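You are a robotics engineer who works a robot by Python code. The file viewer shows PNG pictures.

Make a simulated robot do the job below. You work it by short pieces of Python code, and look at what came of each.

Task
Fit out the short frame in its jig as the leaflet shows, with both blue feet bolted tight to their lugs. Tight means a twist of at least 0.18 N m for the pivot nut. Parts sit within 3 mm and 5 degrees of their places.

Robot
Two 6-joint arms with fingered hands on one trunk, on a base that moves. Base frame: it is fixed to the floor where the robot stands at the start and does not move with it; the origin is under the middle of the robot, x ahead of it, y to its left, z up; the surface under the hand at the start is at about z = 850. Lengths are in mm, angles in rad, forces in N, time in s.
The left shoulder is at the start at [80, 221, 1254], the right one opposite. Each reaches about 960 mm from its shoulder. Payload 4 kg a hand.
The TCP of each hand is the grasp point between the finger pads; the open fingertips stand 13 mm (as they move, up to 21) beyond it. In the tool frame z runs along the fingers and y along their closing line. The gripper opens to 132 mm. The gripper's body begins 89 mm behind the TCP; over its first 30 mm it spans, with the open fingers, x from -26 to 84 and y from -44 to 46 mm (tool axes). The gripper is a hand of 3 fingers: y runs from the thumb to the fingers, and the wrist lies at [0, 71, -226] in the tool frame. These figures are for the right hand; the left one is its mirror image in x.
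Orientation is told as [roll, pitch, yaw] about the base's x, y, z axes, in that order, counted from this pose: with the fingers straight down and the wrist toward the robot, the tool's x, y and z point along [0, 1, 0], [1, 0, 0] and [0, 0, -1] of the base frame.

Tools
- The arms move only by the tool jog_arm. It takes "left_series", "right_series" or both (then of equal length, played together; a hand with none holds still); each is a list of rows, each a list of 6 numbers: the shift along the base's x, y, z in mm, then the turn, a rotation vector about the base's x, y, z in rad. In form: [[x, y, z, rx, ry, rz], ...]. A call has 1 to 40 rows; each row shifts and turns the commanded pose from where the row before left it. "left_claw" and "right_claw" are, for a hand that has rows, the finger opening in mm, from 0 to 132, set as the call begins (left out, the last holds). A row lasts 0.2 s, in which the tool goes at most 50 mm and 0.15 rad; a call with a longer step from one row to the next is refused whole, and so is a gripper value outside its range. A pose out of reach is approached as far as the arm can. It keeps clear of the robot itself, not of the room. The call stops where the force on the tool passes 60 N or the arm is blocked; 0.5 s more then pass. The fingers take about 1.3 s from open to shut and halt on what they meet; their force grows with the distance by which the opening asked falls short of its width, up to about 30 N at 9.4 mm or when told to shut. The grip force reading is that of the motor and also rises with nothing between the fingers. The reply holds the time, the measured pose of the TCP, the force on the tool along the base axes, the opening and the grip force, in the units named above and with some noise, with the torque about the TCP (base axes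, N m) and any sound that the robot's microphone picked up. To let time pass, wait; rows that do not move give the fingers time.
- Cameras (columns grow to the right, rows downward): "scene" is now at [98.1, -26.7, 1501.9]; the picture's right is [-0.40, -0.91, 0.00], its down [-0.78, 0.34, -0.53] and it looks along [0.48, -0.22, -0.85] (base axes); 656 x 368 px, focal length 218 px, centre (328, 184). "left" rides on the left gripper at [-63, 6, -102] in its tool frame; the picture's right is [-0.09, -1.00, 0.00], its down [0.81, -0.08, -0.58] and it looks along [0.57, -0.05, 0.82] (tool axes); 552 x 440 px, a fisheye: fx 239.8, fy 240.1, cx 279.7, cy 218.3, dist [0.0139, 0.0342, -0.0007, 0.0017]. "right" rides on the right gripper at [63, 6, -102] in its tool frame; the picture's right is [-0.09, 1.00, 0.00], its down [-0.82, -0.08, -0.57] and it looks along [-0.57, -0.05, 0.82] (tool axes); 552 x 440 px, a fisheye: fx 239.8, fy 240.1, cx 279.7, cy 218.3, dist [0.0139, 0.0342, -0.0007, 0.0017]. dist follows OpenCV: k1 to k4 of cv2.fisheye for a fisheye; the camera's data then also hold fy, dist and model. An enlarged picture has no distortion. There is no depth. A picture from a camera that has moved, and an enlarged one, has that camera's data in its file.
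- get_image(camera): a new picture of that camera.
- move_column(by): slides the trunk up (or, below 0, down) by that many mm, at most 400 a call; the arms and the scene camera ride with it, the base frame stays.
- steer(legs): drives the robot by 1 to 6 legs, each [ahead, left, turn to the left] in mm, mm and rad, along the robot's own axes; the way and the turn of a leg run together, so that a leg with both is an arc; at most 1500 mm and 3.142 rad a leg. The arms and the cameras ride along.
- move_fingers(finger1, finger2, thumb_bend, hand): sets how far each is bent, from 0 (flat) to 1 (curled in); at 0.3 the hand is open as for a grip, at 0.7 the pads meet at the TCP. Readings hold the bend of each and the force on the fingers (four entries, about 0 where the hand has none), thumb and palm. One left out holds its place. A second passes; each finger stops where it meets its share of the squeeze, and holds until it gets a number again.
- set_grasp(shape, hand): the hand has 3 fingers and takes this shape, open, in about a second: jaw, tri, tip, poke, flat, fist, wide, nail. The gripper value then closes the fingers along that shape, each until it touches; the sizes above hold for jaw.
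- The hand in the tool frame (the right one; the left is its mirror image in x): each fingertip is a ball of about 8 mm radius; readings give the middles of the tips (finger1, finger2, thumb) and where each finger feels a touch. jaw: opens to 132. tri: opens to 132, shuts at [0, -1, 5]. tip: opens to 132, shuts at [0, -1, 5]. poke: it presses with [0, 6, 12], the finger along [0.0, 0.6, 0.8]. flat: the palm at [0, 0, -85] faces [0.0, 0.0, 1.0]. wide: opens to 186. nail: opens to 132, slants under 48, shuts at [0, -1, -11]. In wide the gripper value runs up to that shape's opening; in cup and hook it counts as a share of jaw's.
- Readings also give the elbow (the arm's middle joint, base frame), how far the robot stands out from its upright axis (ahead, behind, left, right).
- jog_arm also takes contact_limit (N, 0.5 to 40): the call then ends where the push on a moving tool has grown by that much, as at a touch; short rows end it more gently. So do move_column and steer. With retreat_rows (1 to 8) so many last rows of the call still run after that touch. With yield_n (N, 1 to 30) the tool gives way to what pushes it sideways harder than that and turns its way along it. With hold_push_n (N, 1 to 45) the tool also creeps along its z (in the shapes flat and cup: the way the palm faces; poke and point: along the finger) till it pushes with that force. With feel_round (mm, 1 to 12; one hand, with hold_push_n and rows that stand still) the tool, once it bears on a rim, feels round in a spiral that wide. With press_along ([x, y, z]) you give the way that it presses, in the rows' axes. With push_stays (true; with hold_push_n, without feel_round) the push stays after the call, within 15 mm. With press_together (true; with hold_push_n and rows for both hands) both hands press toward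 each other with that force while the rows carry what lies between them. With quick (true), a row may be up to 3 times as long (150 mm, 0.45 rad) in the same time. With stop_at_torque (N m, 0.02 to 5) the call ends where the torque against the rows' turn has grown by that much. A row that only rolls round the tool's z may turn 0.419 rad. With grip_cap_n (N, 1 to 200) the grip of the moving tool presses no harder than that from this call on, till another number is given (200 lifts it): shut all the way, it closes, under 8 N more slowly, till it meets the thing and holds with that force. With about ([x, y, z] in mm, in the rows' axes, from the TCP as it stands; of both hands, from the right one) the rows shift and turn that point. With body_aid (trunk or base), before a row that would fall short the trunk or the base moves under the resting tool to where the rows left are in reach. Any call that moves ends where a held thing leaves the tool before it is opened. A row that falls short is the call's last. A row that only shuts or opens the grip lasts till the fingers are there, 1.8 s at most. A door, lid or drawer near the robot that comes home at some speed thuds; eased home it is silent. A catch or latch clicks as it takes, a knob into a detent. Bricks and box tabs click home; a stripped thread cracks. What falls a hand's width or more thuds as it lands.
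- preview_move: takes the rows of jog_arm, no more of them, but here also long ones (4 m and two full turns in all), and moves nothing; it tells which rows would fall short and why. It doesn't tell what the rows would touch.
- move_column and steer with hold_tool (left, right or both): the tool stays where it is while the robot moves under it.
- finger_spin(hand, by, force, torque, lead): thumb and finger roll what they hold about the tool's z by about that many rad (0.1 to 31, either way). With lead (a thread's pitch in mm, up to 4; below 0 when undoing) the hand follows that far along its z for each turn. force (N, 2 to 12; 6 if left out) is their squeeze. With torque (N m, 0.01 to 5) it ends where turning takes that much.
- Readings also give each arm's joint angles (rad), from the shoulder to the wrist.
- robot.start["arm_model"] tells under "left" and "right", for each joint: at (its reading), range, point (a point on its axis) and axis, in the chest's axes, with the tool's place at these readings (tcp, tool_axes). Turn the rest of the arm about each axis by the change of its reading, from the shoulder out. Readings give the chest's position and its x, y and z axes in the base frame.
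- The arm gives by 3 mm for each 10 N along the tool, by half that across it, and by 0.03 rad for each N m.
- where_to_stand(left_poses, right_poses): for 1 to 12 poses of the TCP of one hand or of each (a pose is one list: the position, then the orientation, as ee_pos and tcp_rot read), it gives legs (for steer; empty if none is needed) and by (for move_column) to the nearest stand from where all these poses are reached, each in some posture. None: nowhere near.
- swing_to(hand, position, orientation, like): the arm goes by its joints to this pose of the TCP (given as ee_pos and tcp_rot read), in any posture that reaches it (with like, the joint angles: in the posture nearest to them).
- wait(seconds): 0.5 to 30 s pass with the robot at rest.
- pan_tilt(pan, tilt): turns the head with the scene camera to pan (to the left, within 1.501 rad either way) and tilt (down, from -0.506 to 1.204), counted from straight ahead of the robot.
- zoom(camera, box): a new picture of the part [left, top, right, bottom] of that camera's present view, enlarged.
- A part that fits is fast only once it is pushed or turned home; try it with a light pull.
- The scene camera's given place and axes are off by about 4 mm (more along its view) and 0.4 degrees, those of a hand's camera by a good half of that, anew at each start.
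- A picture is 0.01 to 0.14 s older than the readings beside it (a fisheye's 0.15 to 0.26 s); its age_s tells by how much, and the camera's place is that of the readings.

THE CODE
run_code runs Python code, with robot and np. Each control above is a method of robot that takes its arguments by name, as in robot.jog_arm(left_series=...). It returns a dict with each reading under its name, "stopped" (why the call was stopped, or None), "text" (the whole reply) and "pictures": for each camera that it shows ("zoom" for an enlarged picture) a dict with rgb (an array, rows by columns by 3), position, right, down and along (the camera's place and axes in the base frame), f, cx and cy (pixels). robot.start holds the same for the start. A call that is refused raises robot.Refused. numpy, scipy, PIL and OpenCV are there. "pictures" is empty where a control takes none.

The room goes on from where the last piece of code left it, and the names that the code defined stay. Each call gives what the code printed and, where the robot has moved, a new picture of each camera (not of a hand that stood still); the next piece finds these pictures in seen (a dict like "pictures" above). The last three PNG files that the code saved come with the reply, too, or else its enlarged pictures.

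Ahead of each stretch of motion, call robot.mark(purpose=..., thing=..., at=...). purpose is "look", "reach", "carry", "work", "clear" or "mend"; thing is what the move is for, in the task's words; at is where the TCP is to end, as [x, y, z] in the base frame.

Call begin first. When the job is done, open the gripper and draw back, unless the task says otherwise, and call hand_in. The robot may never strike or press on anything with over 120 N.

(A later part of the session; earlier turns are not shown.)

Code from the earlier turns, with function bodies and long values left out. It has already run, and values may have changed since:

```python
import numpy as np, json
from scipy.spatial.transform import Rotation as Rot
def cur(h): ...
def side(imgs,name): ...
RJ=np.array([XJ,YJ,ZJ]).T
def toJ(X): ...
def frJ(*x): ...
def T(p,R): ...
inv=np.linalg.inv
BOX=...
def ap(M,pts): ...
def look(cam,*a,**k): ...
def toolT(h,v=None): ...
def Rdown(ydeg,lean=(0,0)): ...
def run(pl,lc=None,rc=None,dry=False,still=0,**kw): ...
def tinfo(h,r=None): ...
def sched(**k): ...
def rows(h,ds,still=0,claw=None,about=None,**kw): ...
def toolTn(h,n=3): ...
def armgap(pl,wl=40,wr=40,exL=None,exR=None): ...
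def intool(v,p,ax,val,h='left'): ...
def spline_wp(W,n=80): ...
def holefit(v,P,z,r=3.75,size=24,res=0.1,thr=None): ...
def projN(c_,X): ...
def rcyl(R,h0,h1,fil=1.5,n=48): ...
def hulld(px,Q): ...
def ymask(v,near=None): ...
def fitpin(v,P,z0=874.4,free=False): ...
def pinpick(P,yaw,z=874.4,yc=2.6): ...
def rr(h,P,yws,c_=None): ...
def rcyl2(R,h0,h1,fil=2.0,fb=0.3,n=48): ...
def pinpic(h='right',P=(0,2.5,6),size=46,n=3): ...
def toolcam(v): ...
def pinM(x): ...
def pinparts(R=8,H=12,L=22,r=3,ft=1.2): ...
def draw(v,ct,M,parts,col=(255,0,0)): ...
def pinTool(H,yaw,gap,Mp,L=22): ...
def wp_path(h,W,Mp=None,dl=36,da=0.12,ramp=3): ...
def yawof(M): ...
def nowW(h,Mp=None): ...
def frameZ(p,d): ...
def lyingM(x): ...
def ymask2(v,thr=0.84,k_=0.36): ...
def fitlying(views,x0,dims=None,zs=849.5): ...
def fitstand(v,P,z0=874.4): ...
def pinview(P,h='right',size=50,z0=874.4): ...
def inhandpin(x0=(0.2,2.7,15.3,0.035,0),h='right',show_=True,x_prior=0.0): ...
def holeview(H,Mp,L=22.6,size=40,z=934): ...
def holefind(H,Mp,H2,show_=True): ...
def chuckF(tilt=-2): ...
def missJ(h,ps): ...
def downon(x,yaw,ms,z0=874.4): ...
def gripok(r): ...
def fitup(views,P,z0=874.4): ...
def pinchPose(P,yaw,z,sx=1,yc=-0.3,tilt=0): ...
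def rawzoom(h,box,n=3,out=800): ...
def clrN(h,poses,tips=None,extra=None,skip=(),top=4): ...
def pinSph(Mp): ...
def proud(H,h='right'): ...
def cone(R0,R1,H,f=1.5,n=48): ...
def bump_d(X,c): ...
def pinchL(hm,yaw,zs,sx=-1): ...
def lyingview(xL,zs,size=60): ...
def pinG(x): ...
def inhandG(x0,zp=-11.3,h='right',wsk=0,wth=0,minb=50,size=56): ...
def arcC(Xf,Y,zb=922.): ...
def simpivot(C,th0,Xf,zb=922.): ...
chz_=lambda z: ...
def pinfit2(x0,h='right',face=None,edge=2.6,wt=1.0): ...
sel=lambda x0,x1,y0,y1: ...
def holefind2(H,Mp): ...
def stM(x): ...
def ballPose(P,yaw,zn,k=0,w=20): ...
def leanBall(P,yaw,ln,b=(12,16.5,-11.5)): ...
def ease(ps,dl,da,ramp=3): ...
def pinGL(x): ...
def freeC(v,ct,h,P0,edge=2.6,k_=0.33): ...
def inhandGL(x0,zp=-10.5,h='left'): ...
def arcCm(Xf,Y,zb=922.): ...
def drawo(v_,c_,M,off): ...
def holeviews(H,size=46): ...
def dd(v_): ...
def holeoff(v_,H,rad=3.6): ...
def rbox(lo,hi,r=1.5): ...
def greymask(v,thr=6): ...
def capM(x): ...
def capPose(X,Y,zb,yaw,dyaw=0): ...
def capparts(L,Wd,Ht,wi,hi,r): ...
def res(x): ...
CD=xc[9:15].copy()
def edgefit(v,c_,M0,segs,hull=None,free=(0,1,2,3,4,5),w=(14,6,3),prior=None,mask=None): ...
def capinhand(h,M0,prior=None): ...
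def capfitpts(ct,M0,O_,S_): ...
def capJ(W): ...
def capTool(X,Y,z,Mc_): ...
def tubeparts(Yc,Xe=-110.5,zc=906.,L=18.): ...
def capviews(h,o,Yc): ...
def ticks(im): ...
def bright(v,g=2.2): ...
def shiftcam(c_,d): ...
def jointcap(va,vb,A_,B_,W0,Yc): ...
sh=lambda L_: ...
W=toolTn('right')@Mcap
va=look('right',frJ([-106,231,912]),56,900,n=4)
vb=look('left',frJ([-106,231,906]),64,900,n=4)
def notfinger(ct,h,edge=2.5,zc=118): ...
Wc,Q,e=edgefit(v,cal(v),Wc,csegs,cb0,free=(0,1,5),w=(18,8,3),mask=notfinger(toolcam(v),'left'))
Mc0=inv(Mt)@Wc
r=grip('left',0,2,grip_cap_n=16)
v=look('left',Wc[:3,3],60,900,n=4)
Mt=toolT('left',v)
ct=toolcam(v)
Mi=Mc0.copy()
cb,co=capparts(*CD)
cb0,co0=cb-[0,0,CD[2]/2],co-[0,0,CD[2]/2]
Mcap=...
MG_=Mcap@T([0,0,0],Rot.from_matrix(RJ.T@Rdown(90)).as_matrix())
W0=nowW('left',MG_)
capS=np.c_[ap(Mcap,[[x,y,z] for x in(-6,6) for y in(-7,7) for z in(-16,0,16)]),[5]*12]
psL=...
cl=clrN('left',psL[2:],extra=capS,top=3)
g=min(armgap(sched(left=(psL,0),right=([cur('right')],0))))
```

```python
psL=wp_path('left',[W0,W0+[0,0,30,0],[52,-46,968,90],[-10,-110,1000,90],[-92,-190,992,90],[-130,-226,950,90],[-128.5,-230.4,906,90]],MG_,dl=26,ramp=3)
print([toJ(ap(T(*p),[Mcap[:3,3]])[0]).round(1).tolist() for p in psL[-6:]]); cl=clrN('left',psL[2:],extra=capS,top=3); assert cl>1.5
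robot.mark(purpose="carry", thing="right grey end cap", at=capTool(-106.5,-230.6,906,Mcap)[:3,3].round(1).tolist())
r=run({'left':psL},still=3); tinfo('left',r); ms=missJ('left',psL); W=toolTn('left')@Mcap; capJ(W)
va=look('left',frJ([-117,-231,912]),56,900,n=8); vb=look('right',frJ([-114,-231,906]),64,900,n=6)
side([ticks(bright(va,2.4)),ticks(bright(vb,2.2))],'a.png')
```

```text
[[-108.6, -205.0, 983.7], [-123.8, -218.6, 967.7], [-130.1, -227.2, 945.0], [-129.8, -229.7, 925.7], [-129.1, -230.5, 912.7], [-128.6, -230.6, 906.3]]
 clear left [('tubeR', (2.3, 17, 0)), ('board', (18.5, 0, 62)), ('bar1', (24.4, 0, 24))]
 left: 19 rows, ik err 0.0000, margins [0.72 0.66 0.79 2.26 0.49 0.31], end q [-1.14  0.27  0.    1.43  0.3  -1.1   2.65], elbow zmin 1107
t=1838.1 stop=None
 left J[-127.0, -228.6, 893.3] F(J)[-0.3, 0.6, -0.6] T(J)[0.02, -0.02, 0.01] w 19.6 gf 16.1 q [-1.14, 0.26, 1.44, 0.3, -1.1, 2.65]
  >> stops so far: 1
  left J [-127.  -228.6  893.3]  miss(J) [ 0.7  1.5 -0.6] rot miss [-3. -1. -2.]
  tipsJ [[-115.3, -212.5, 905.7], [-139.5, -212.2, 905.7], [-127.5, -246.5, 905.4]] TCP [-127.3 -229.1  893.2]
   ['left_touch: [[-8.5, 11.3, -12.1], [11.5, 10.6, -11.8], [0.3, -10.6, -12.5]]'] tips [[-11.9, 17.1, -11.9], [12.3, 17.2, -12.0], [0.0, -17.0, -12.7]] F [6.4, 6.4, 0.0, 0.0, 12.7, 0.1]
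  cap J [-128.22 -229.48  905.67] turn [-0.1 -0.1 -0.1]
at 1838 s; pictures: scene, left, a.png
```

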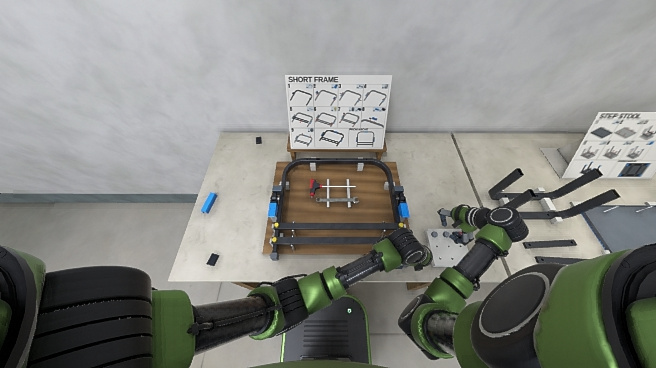

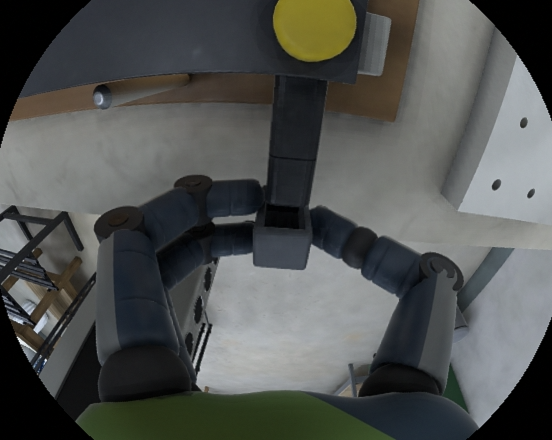

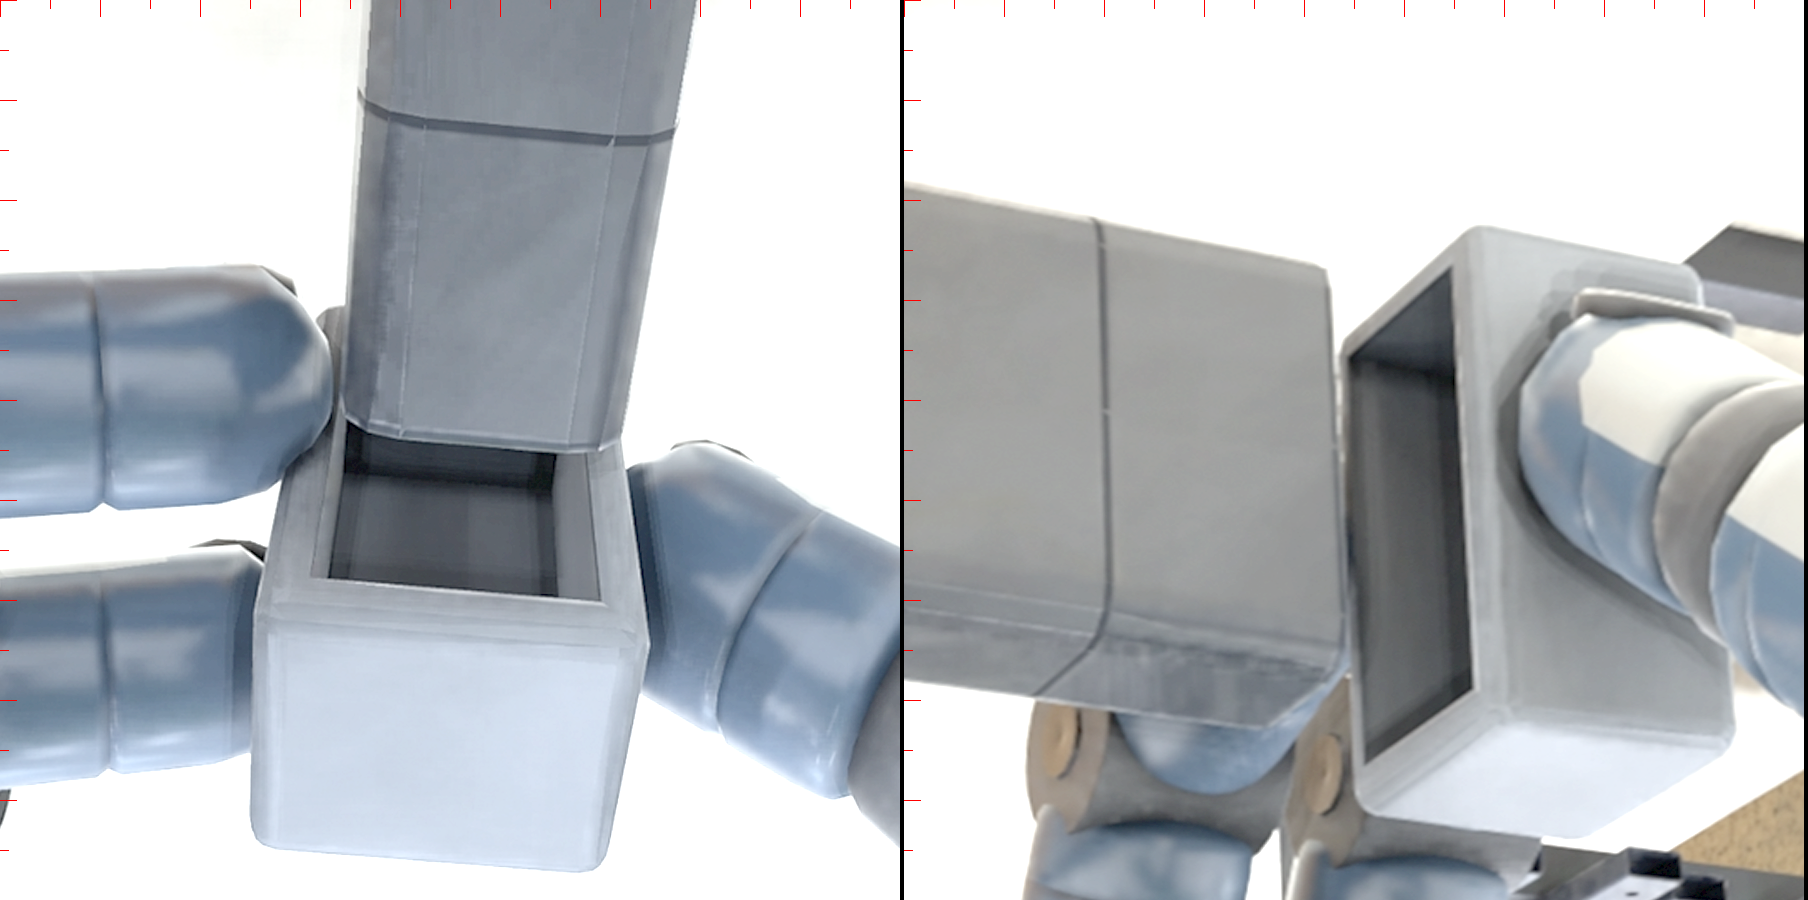

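```python
A_=dict(op={3:(311,576),2:(602,601)},ope=[(587,455)],sil=[(284,475),(268,550),(254,620),(252,720),(251,825),(280,849),(430,861),(585,871),(607,850),(630,745),(650,645),(637,540),(624,450),(335,307)],tube=[(364,10),(358,95),(350,270),(344,405),(697,10),(678,125),(650,280),(623,430),(385,437),(490,445),(585,452)])
B_=dict(op={1:(1452-904,264),2:(1473-904,688),3:(1365-904,766),0:(1350-904,357)},sil=sh([(1345,350),(1400,295),(1465,232),(1490,228),(1590,246),(1685,265),(1698,290),(1730,660),(1734,735),(1660,790),(1575,837),(1470,824),(1378,811),(1357,790),(1349,600)]),tube=sh([(915,184),(1095,218),(1310,262),(1329,285),(1337,450),(1344,625),(1325,680),(1280,720),(1255,726),(1035,696),(915,680)]))
Wf,xj=jointcap(va,vb,A_,B_,W,-230.6)
```

```text
cap J [-130.46 -230.26  905.95] turn [-0.5  0.4  0.4]
  cams [-1.8 -0.8  0.5  1.2 -5.9  2.1] rms 2.12 opening middle - tube end [-9.88  0.41 -0.11]
at 1838 s; pictures: a.png
```

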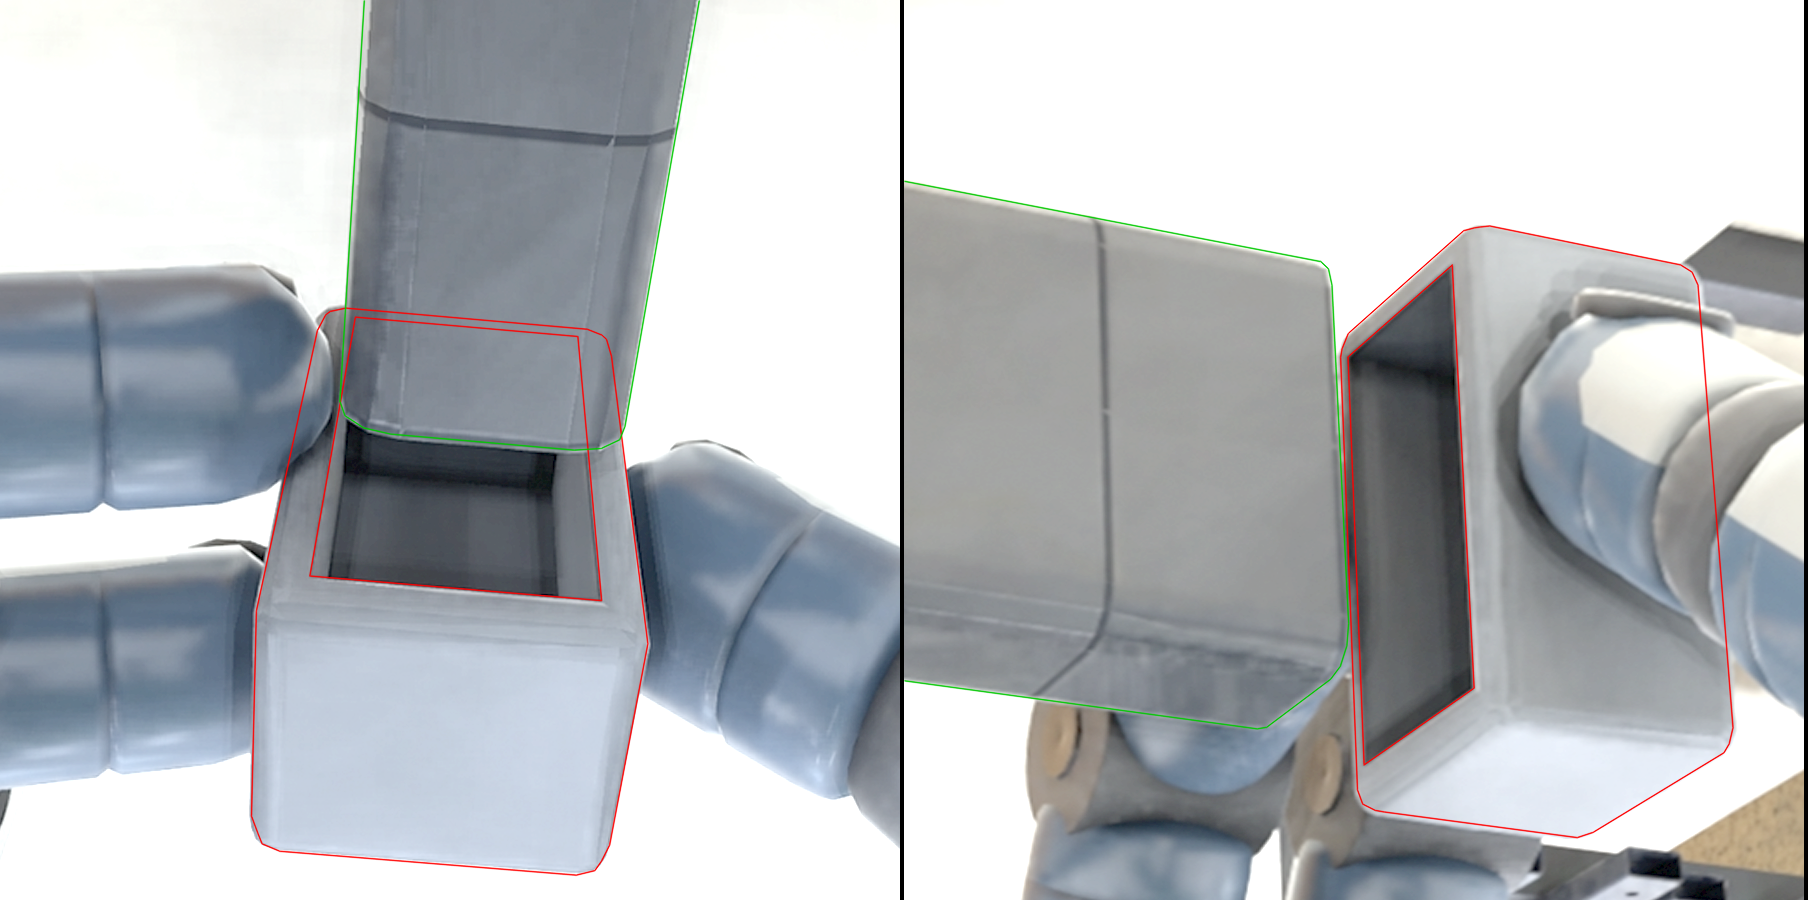

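```python
Mcap=inv(toolTn('left'))@Wf
rv=-Rot.from_matrix(RJ.T@Wf[:3,:3]).as_rotvec(); d=np.array([7.4,-0.4,0.1])
r=rows('left',[(*(d*k),*(rv*k)) for k in(0.3,0.4,0.3)],still=3,about=Wf[:3,3]); W=toolTn('left')@Mcap; capJ(W)
va=look('left',frJ([-113,-231,912]),56,900,n=8); vb=look('right',frJ([-114,-231,906]),64,900,n=6)
side([ticks(bright(va,2.4)),ticks(bright(vb,2.2))],'a.png')
```

```text
t=1839.4 stop=None
 left J[-121.5, -227.8, 893.0] F(J)[-0.2, -0.3, -0.9] T(J)[0.03, -0.03, 0.03] w 19.6 gf 16.4 q [-1.14, 0.27, 1.43, 0.29, -1.1, 2.64]
  >> stops so far: 1
  cap J [-124.62 -229.65  906.11] turn [ 0.1 -0.1  0.4]
at 1839 s; pictures: scene, left, a.png
```

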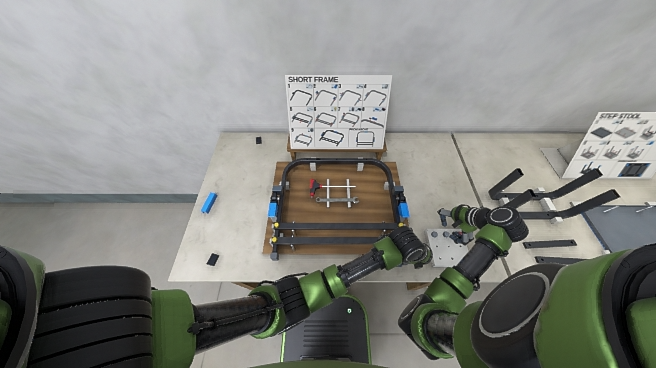

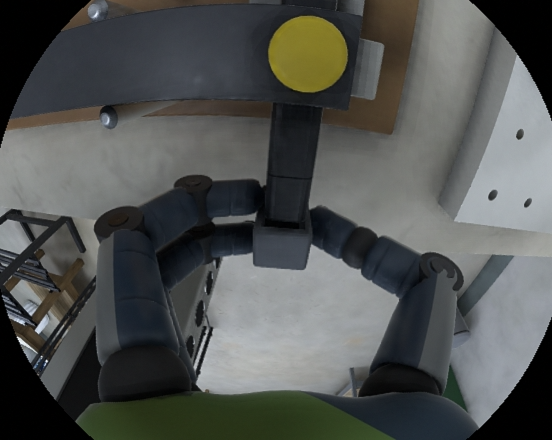

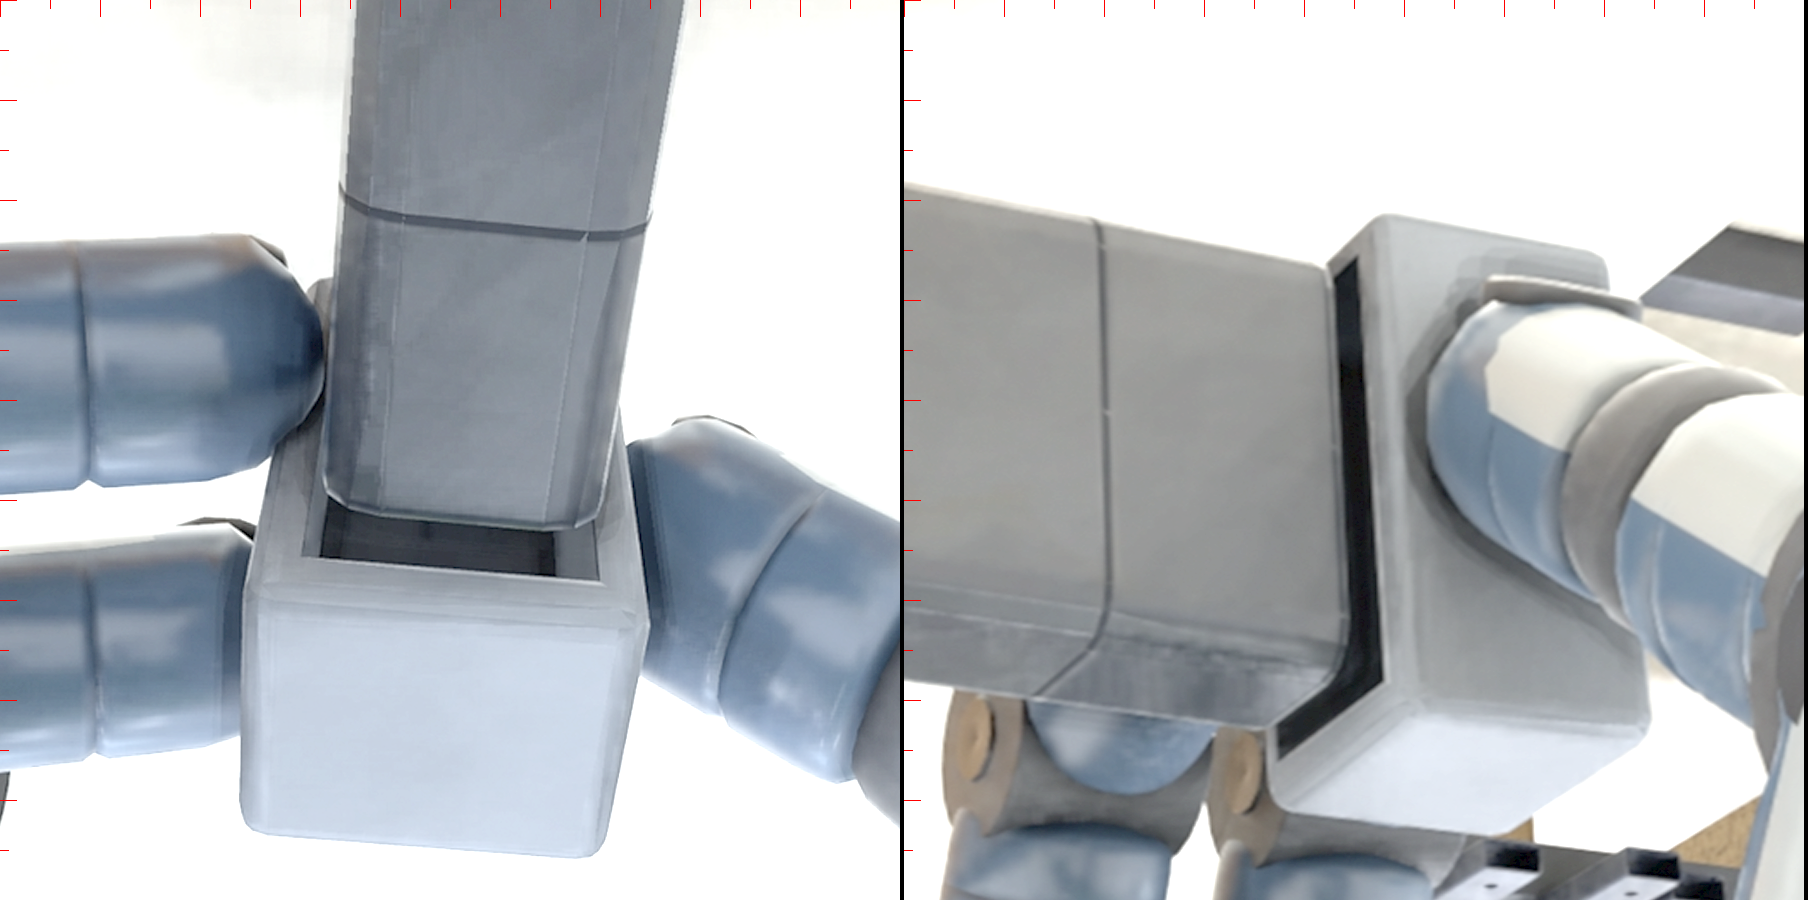

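```python
A_=dict(op={3:(301,557),2:(601,582)},sil=[(273,450),(257,535),(244,600),(242,700),(240,805),(270,834),(430,846),(582,857),(606,835),(629,730),(649,625),(635,515),(621,420),(325,279)],tube=[(350,10),(340,190),(331,350),(323,480),(686,10),(652,215),(626,370),(602,500),(365,512),(470,520),(565,528)])
B_=dict(op={1:(1358-904,254),2:(1383-904,681),3:(1278-904,760)},sil=sh([(1332,257),(1372,219),(1395,215),(1500,234),(1590,252),(1607,275),(1644,650),(1649,720),(1575,780),(1495,835),(1390,823),(1292,810),(1270,785)]),tube=sh([(915,184),(1095,218),(1310,262),(1329,285),(1337,450),(1344,625),(1325,680),(1280,720),(1255,726),(1035,696),(915,680)]))
Wf,xj=jointcap(va,vb,A_,B_,W,-230.6)
```

```text
cap J [-123.19 -230.22  906.46] turn [ 0.4 -0.4  0.2]
  cams [-0.6 -1.5  0.6  0.9 -5.8  2.1] rms 1.76 opening middle - tube end [-2.62  0.41  0.54]
at 1839 s; pictures: a.png
```

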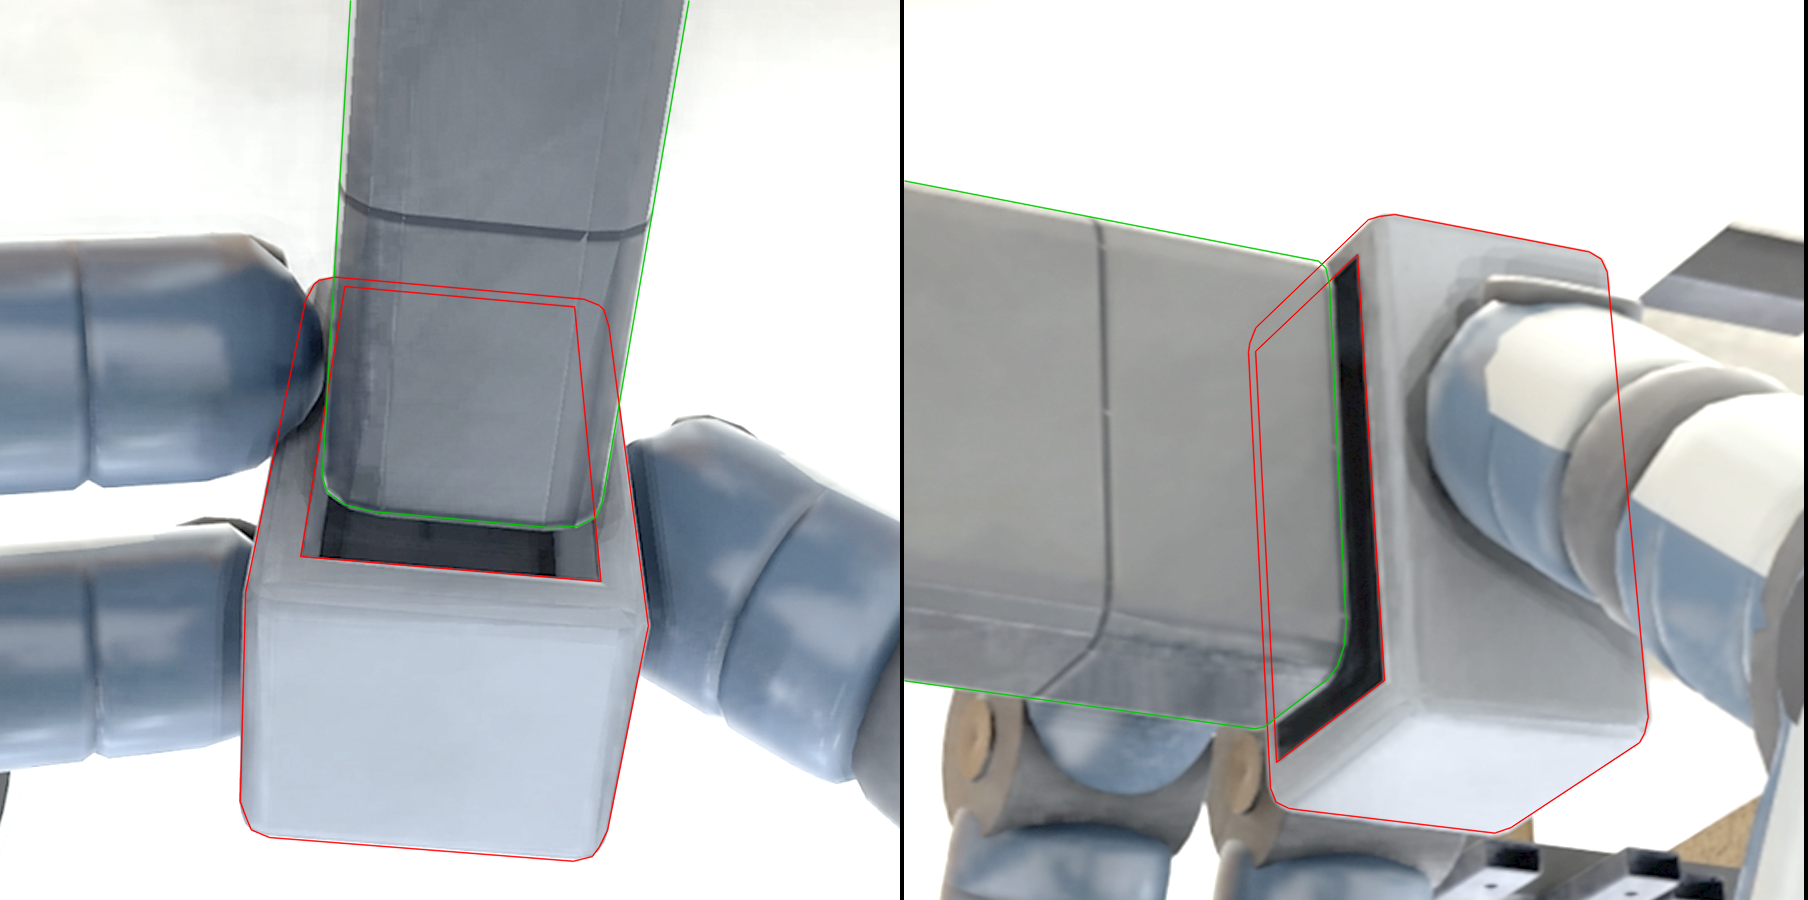

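```python
robot.mark(purpose="work", thing="right grey end cap", at=capTool(-106.5,-230.6,906,Mcap)[:3,3].round(1).tolist())
X0=toJ(cur('left')[0])[0]
r=rows('left',[(0.9,-0.55,-0.5),(1.1,0,0),(1.1,0,0),(1.2,0,0),(1.5,0,0),(2,0,0),(2.5,0,0),(2.5,0,0),(2.5,0,0),(2,0,0),(1.5,0,0),(1.5,0,0),(1.5,0,0)],contact_limit=4); tinfo('left',r); print('went',toJ(cur('left')[0])[0]-X0)
va=look('left',frJ([-104,-231,912]),56,900,n=4); vb=look('right',frJ([-104,-231,906]),64,900,n=4)
side([ticks(bright(va,2.0)),ticks(bright(vb,2.0))],'a.png')
```

```text
t=1842.2 stop=stopped in row 11 (left hand): the force on the tool changed by as much as was asked; the commanded pose now lies on the row's line, as far along as the tool got
 left J[-105.5, -229.5, 894.0] F(J)[-0.1, 0.5, 0.4] T(J)[-0.04, 0.0, -0.01] w 18.6 gf 15.3 q [-1.11, 0.29, 1.4, 0.32, -1.1, 2.6]
  >> stops so far: 1 | stopped in row 11 (left hand): the force on the tool changed by as much as was asked; the commanded pose now lies on the row's line, as far along as the tool got
  tipsJ [[-93.0, -213.2, 905.2], [-116.8, -212.3, 905.8], [-105.5, -247.1, 905.9]] TCP [-105.1 -229.7  893.8]
   ['left_touch: [[-8.7, 11.9, -10.2], [10.3, 11.2, -12.8], [-0.3, -10.8, -12.3]]'] tips [[-11.9, 17.1, -10.6], [12.0, 17.6, -11.4], [0.0, -17.0, -12.7]] F [7.0, 6.5, 0.0, 0.0, 12.7, 0.1]
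went 15.996718551269993
at 1842 s; pictures: scene, left, a.png
```

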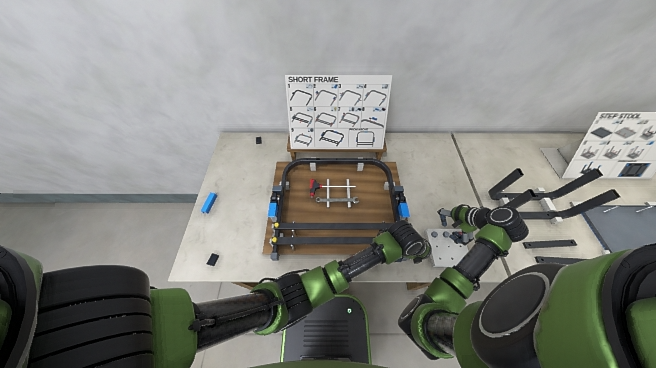

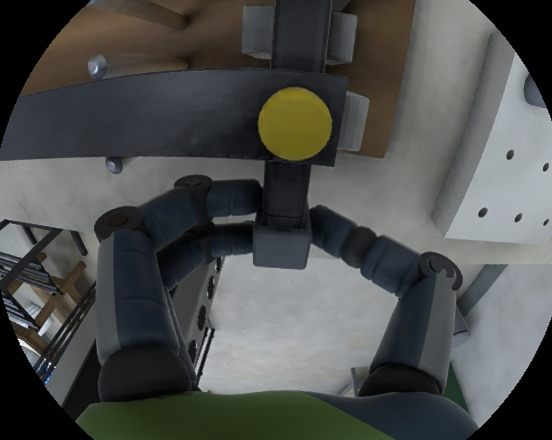

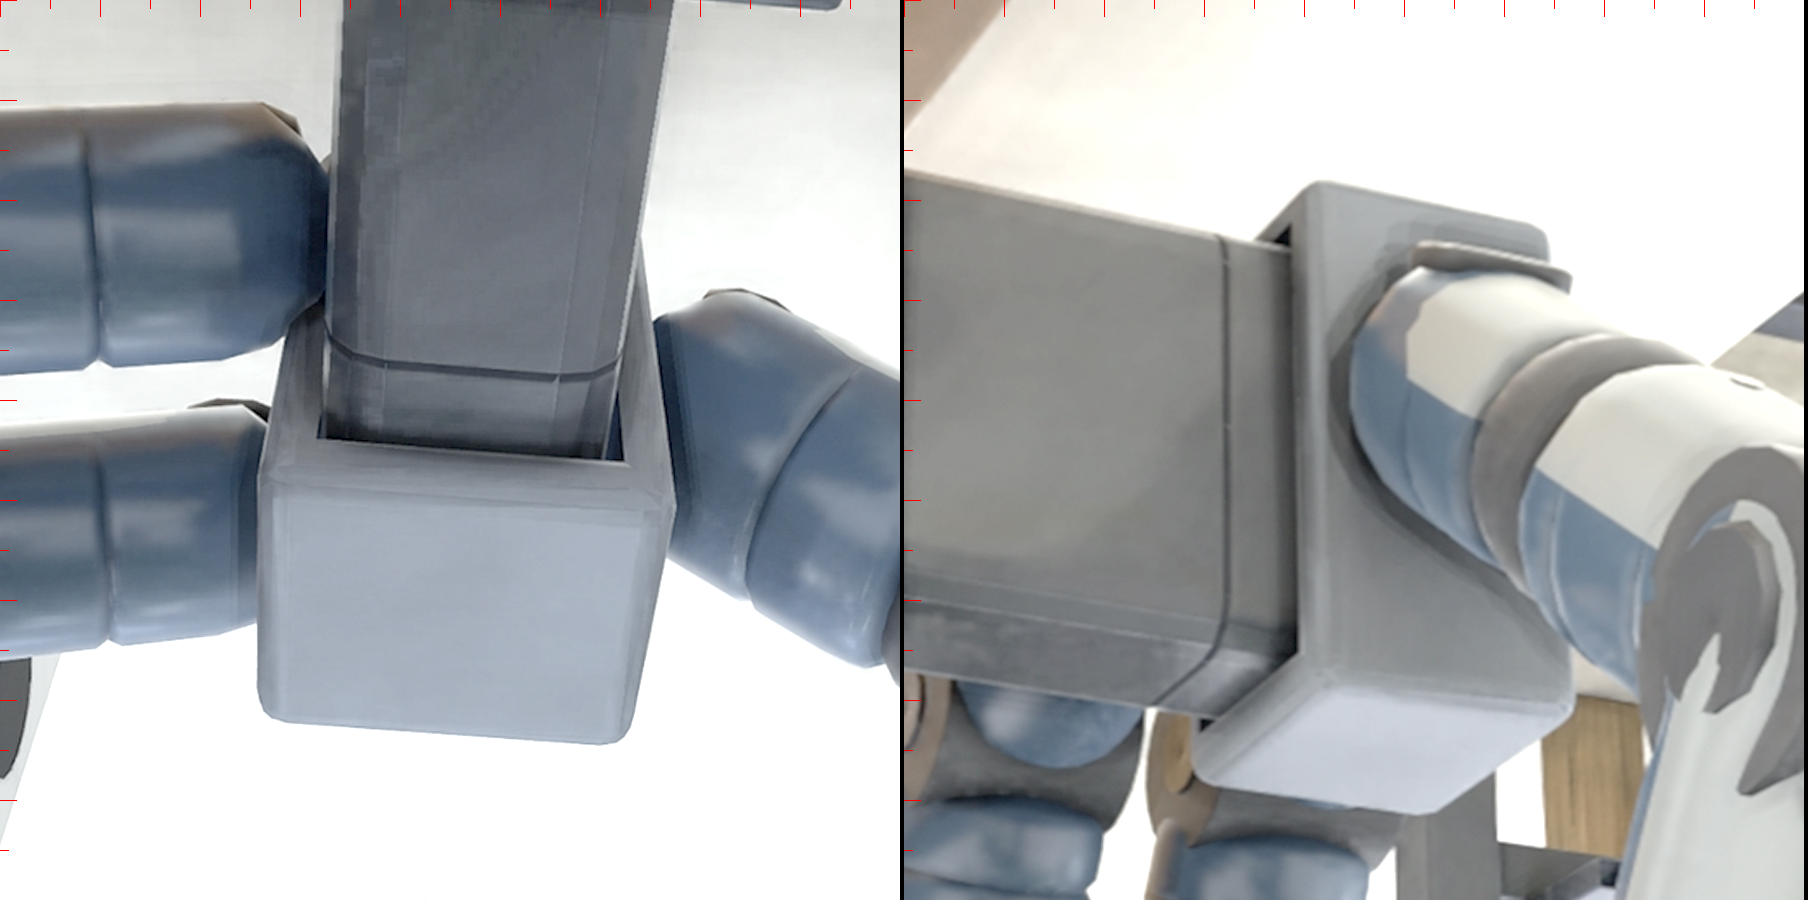

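```python
r=rows('left',[(0.9,0,0)]*7,contact_limit=8); tinfo('left',r)
vb=look('right',frJ([-104,-231,906]),64,900,n=4); side([ticks(bright(vb,2.0))],'a.png')
```

```text
t=1844.3 stop=stopped in row 7 (left hand): the force on the tool changed by as much as was asked; the commanded pose now lies on the row's line, as far along as the tool got
 left J[-104.2, -229.7, 893.0] F(J)[-4.0, 1.1, -0.3] T(J)[-0.07, -0.04, -0.03] w 18.7 gf 15.8 q [-1.1, 0.3, 1.4, 0.32, -1.11, 2.59]
  >> heard: snap | stops so far: 1 | stopped in row 7 (left hand): the force on the tool changed by as much as was asked; the commanded pose now lies on the row's line, as far along as the tool got
  tipsJ [[-91.9, -213.3, 904.4], [-115.8, -212.4, 905.1], [-104.5, -247.2, 905.1]] TCP [-104.1 -229.7  893.1]
   ['left_touch: [[-8.4, 11.7, -9.9], [11.0, 11.1, -12.2], [-0.3, -11.1, -11.7]]'] tips [[-11.9, 17.1, -10.6], [12.0, 17.6, -11.4], [0.0, -17.0, -12.7]] F [6.6, 6.5, 0.0, 0.0, 12.8, 0.0]
at 1844 s; pictures: scene, a.png
```

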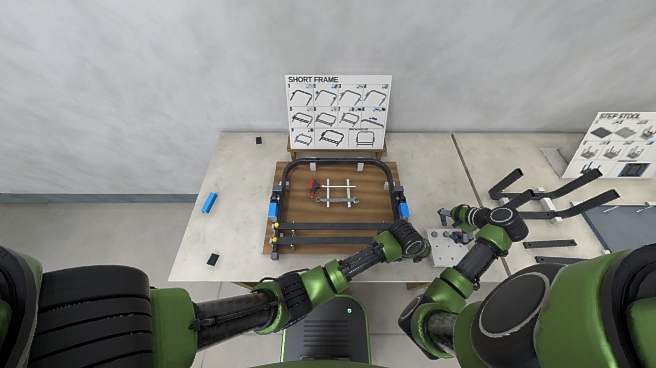

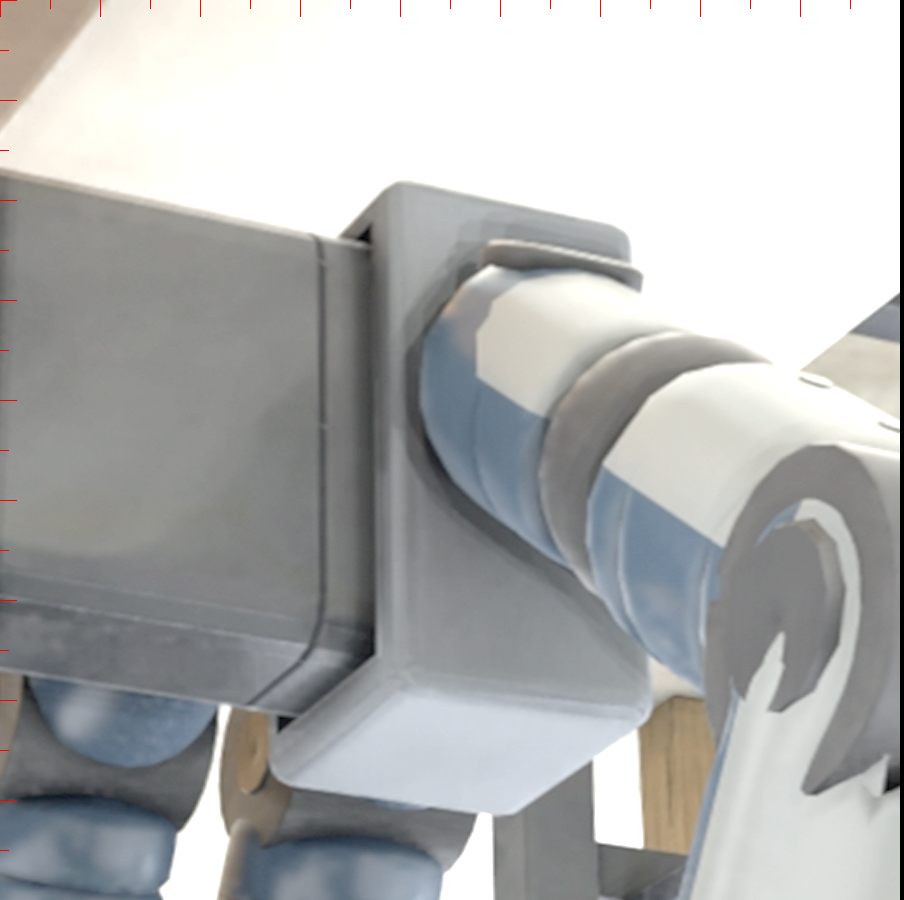

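```python
r=rows('left',[(-0.9,0,0)]*5,still=2); tinfo('left',r)
vb2=look('right',frJ([-104,-231,906]),64,900,n=4); side([bright(vb,2.0),bright(vb2,2.0)],'a.png')
```

```text
t=1845.8 stop=None
 left J[-105.1, -231.3, 892.2] F(J)[4.8, 3.9, -0.2] T(J)[-0.07, 0.06, 0.02] w 18.7 gf 15.8 q [-1.11, 0.29, 1.4, 0.31, -1.1, 2.6]
  >> stops so far: 1
  tipsJ [[-92.7, -214.6, 903.8], [-116.6, -213.7, 904.4], [-105.2, -248.5, 904.5]] TCP [-104.7 -231.   892.4]
   ['left_touch: [[-9.1, 11.4, -11.4], [10.5, 10.5, -12.3], [0.2, -11.1, -12.0]]'] tips [[-11.9, 17.1, -10.6], [12.0, 17.6, -11.4], [0.0, -17.0, -12.7]] F [9.2, 7.1, 0.1, 0.0, 11.7, 0.1]
at 1846 s; pictures: scene, a.png
```

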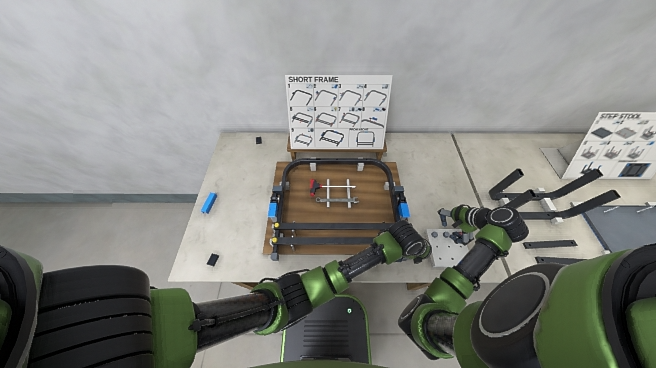

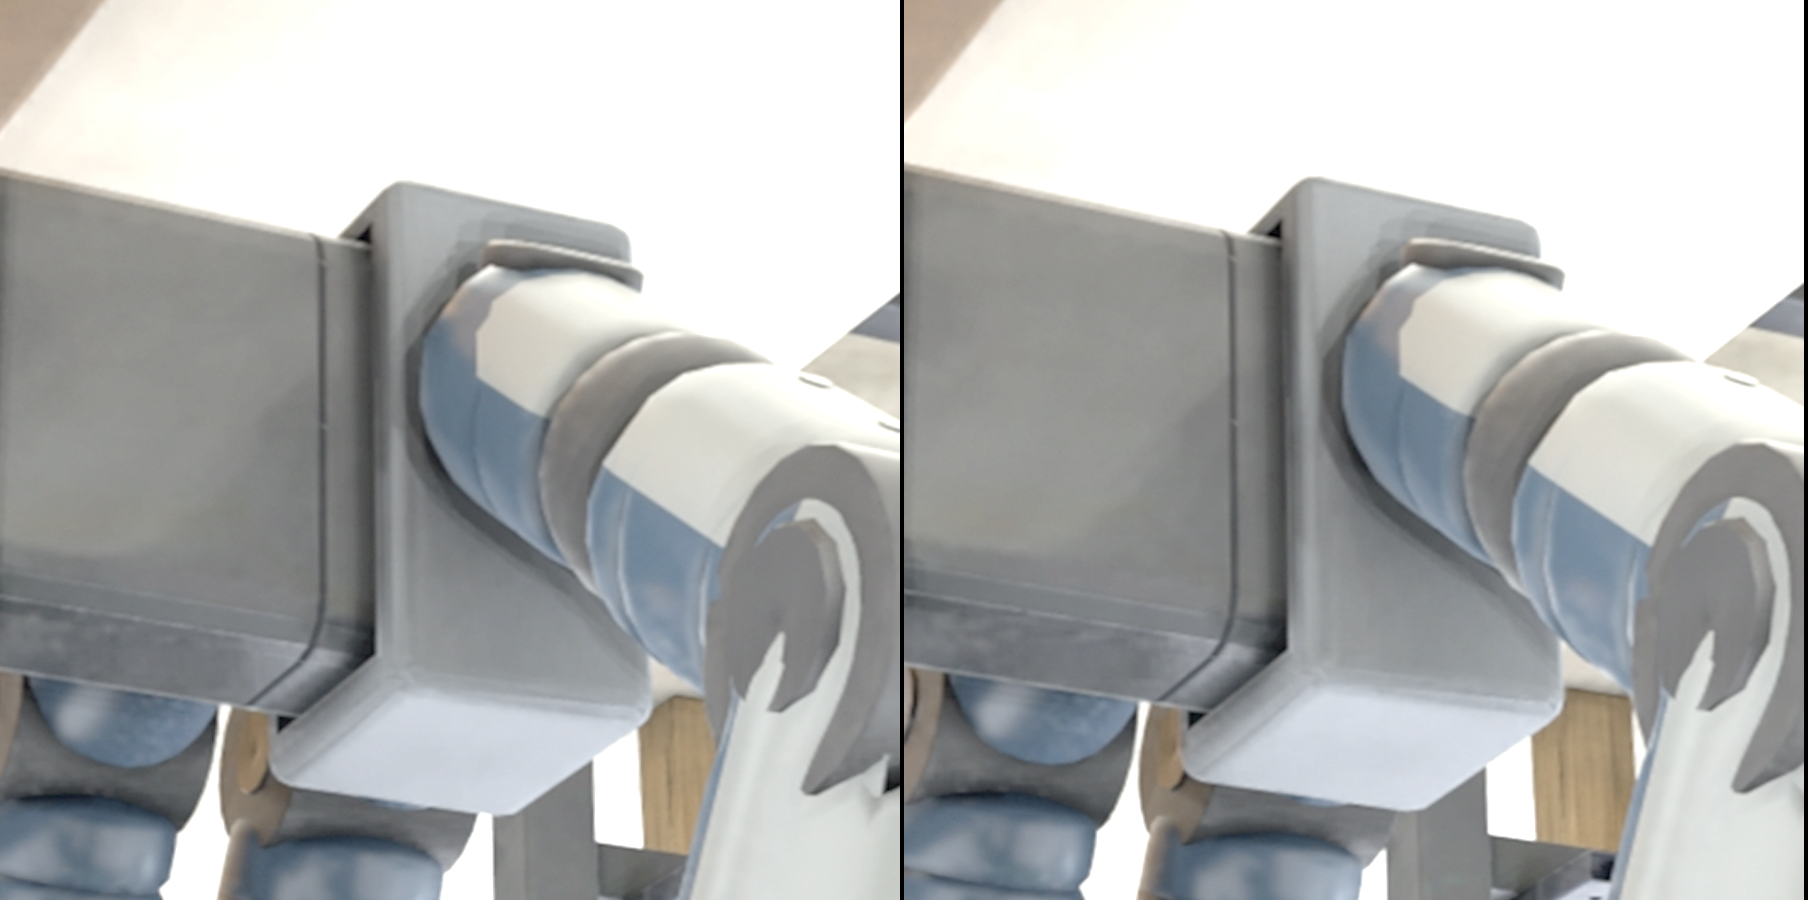

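```python
BOX['capR']=([-117,-242,886],[-96,-219,926])
vsw=look('right',frJ([-14,-464,882]),60,900,n=5); vbm=look('right',frJ([-15,-418,882]),50,900,n=4)
side([ticks(bright(vsw,1.4)),ticks(bright(vbm,1.3))],'a.png')
vp2=look('scene',frJ([-106,474,855]),70,640,n=5); vp1=look('scene',frJ([499,404,855]),70,640,n=5); vbg=look('scene',frJ([129,553,860]),120,640,n=4)
side([bright(vp2,1.5),bright(vp1,1.5),bright(vbg,1.1)],'b.png')
vtb=look('scene',frJ([323,90,922]),130,900,n=6); vbk=look('scene',frJ([147,243,950]),70,900,n=5); side([bright(vtb,1.8),bright(vbk,1.4)],'c.png')
```

```text
at 1846 s; pictures: a.png, b.png, c.png
```

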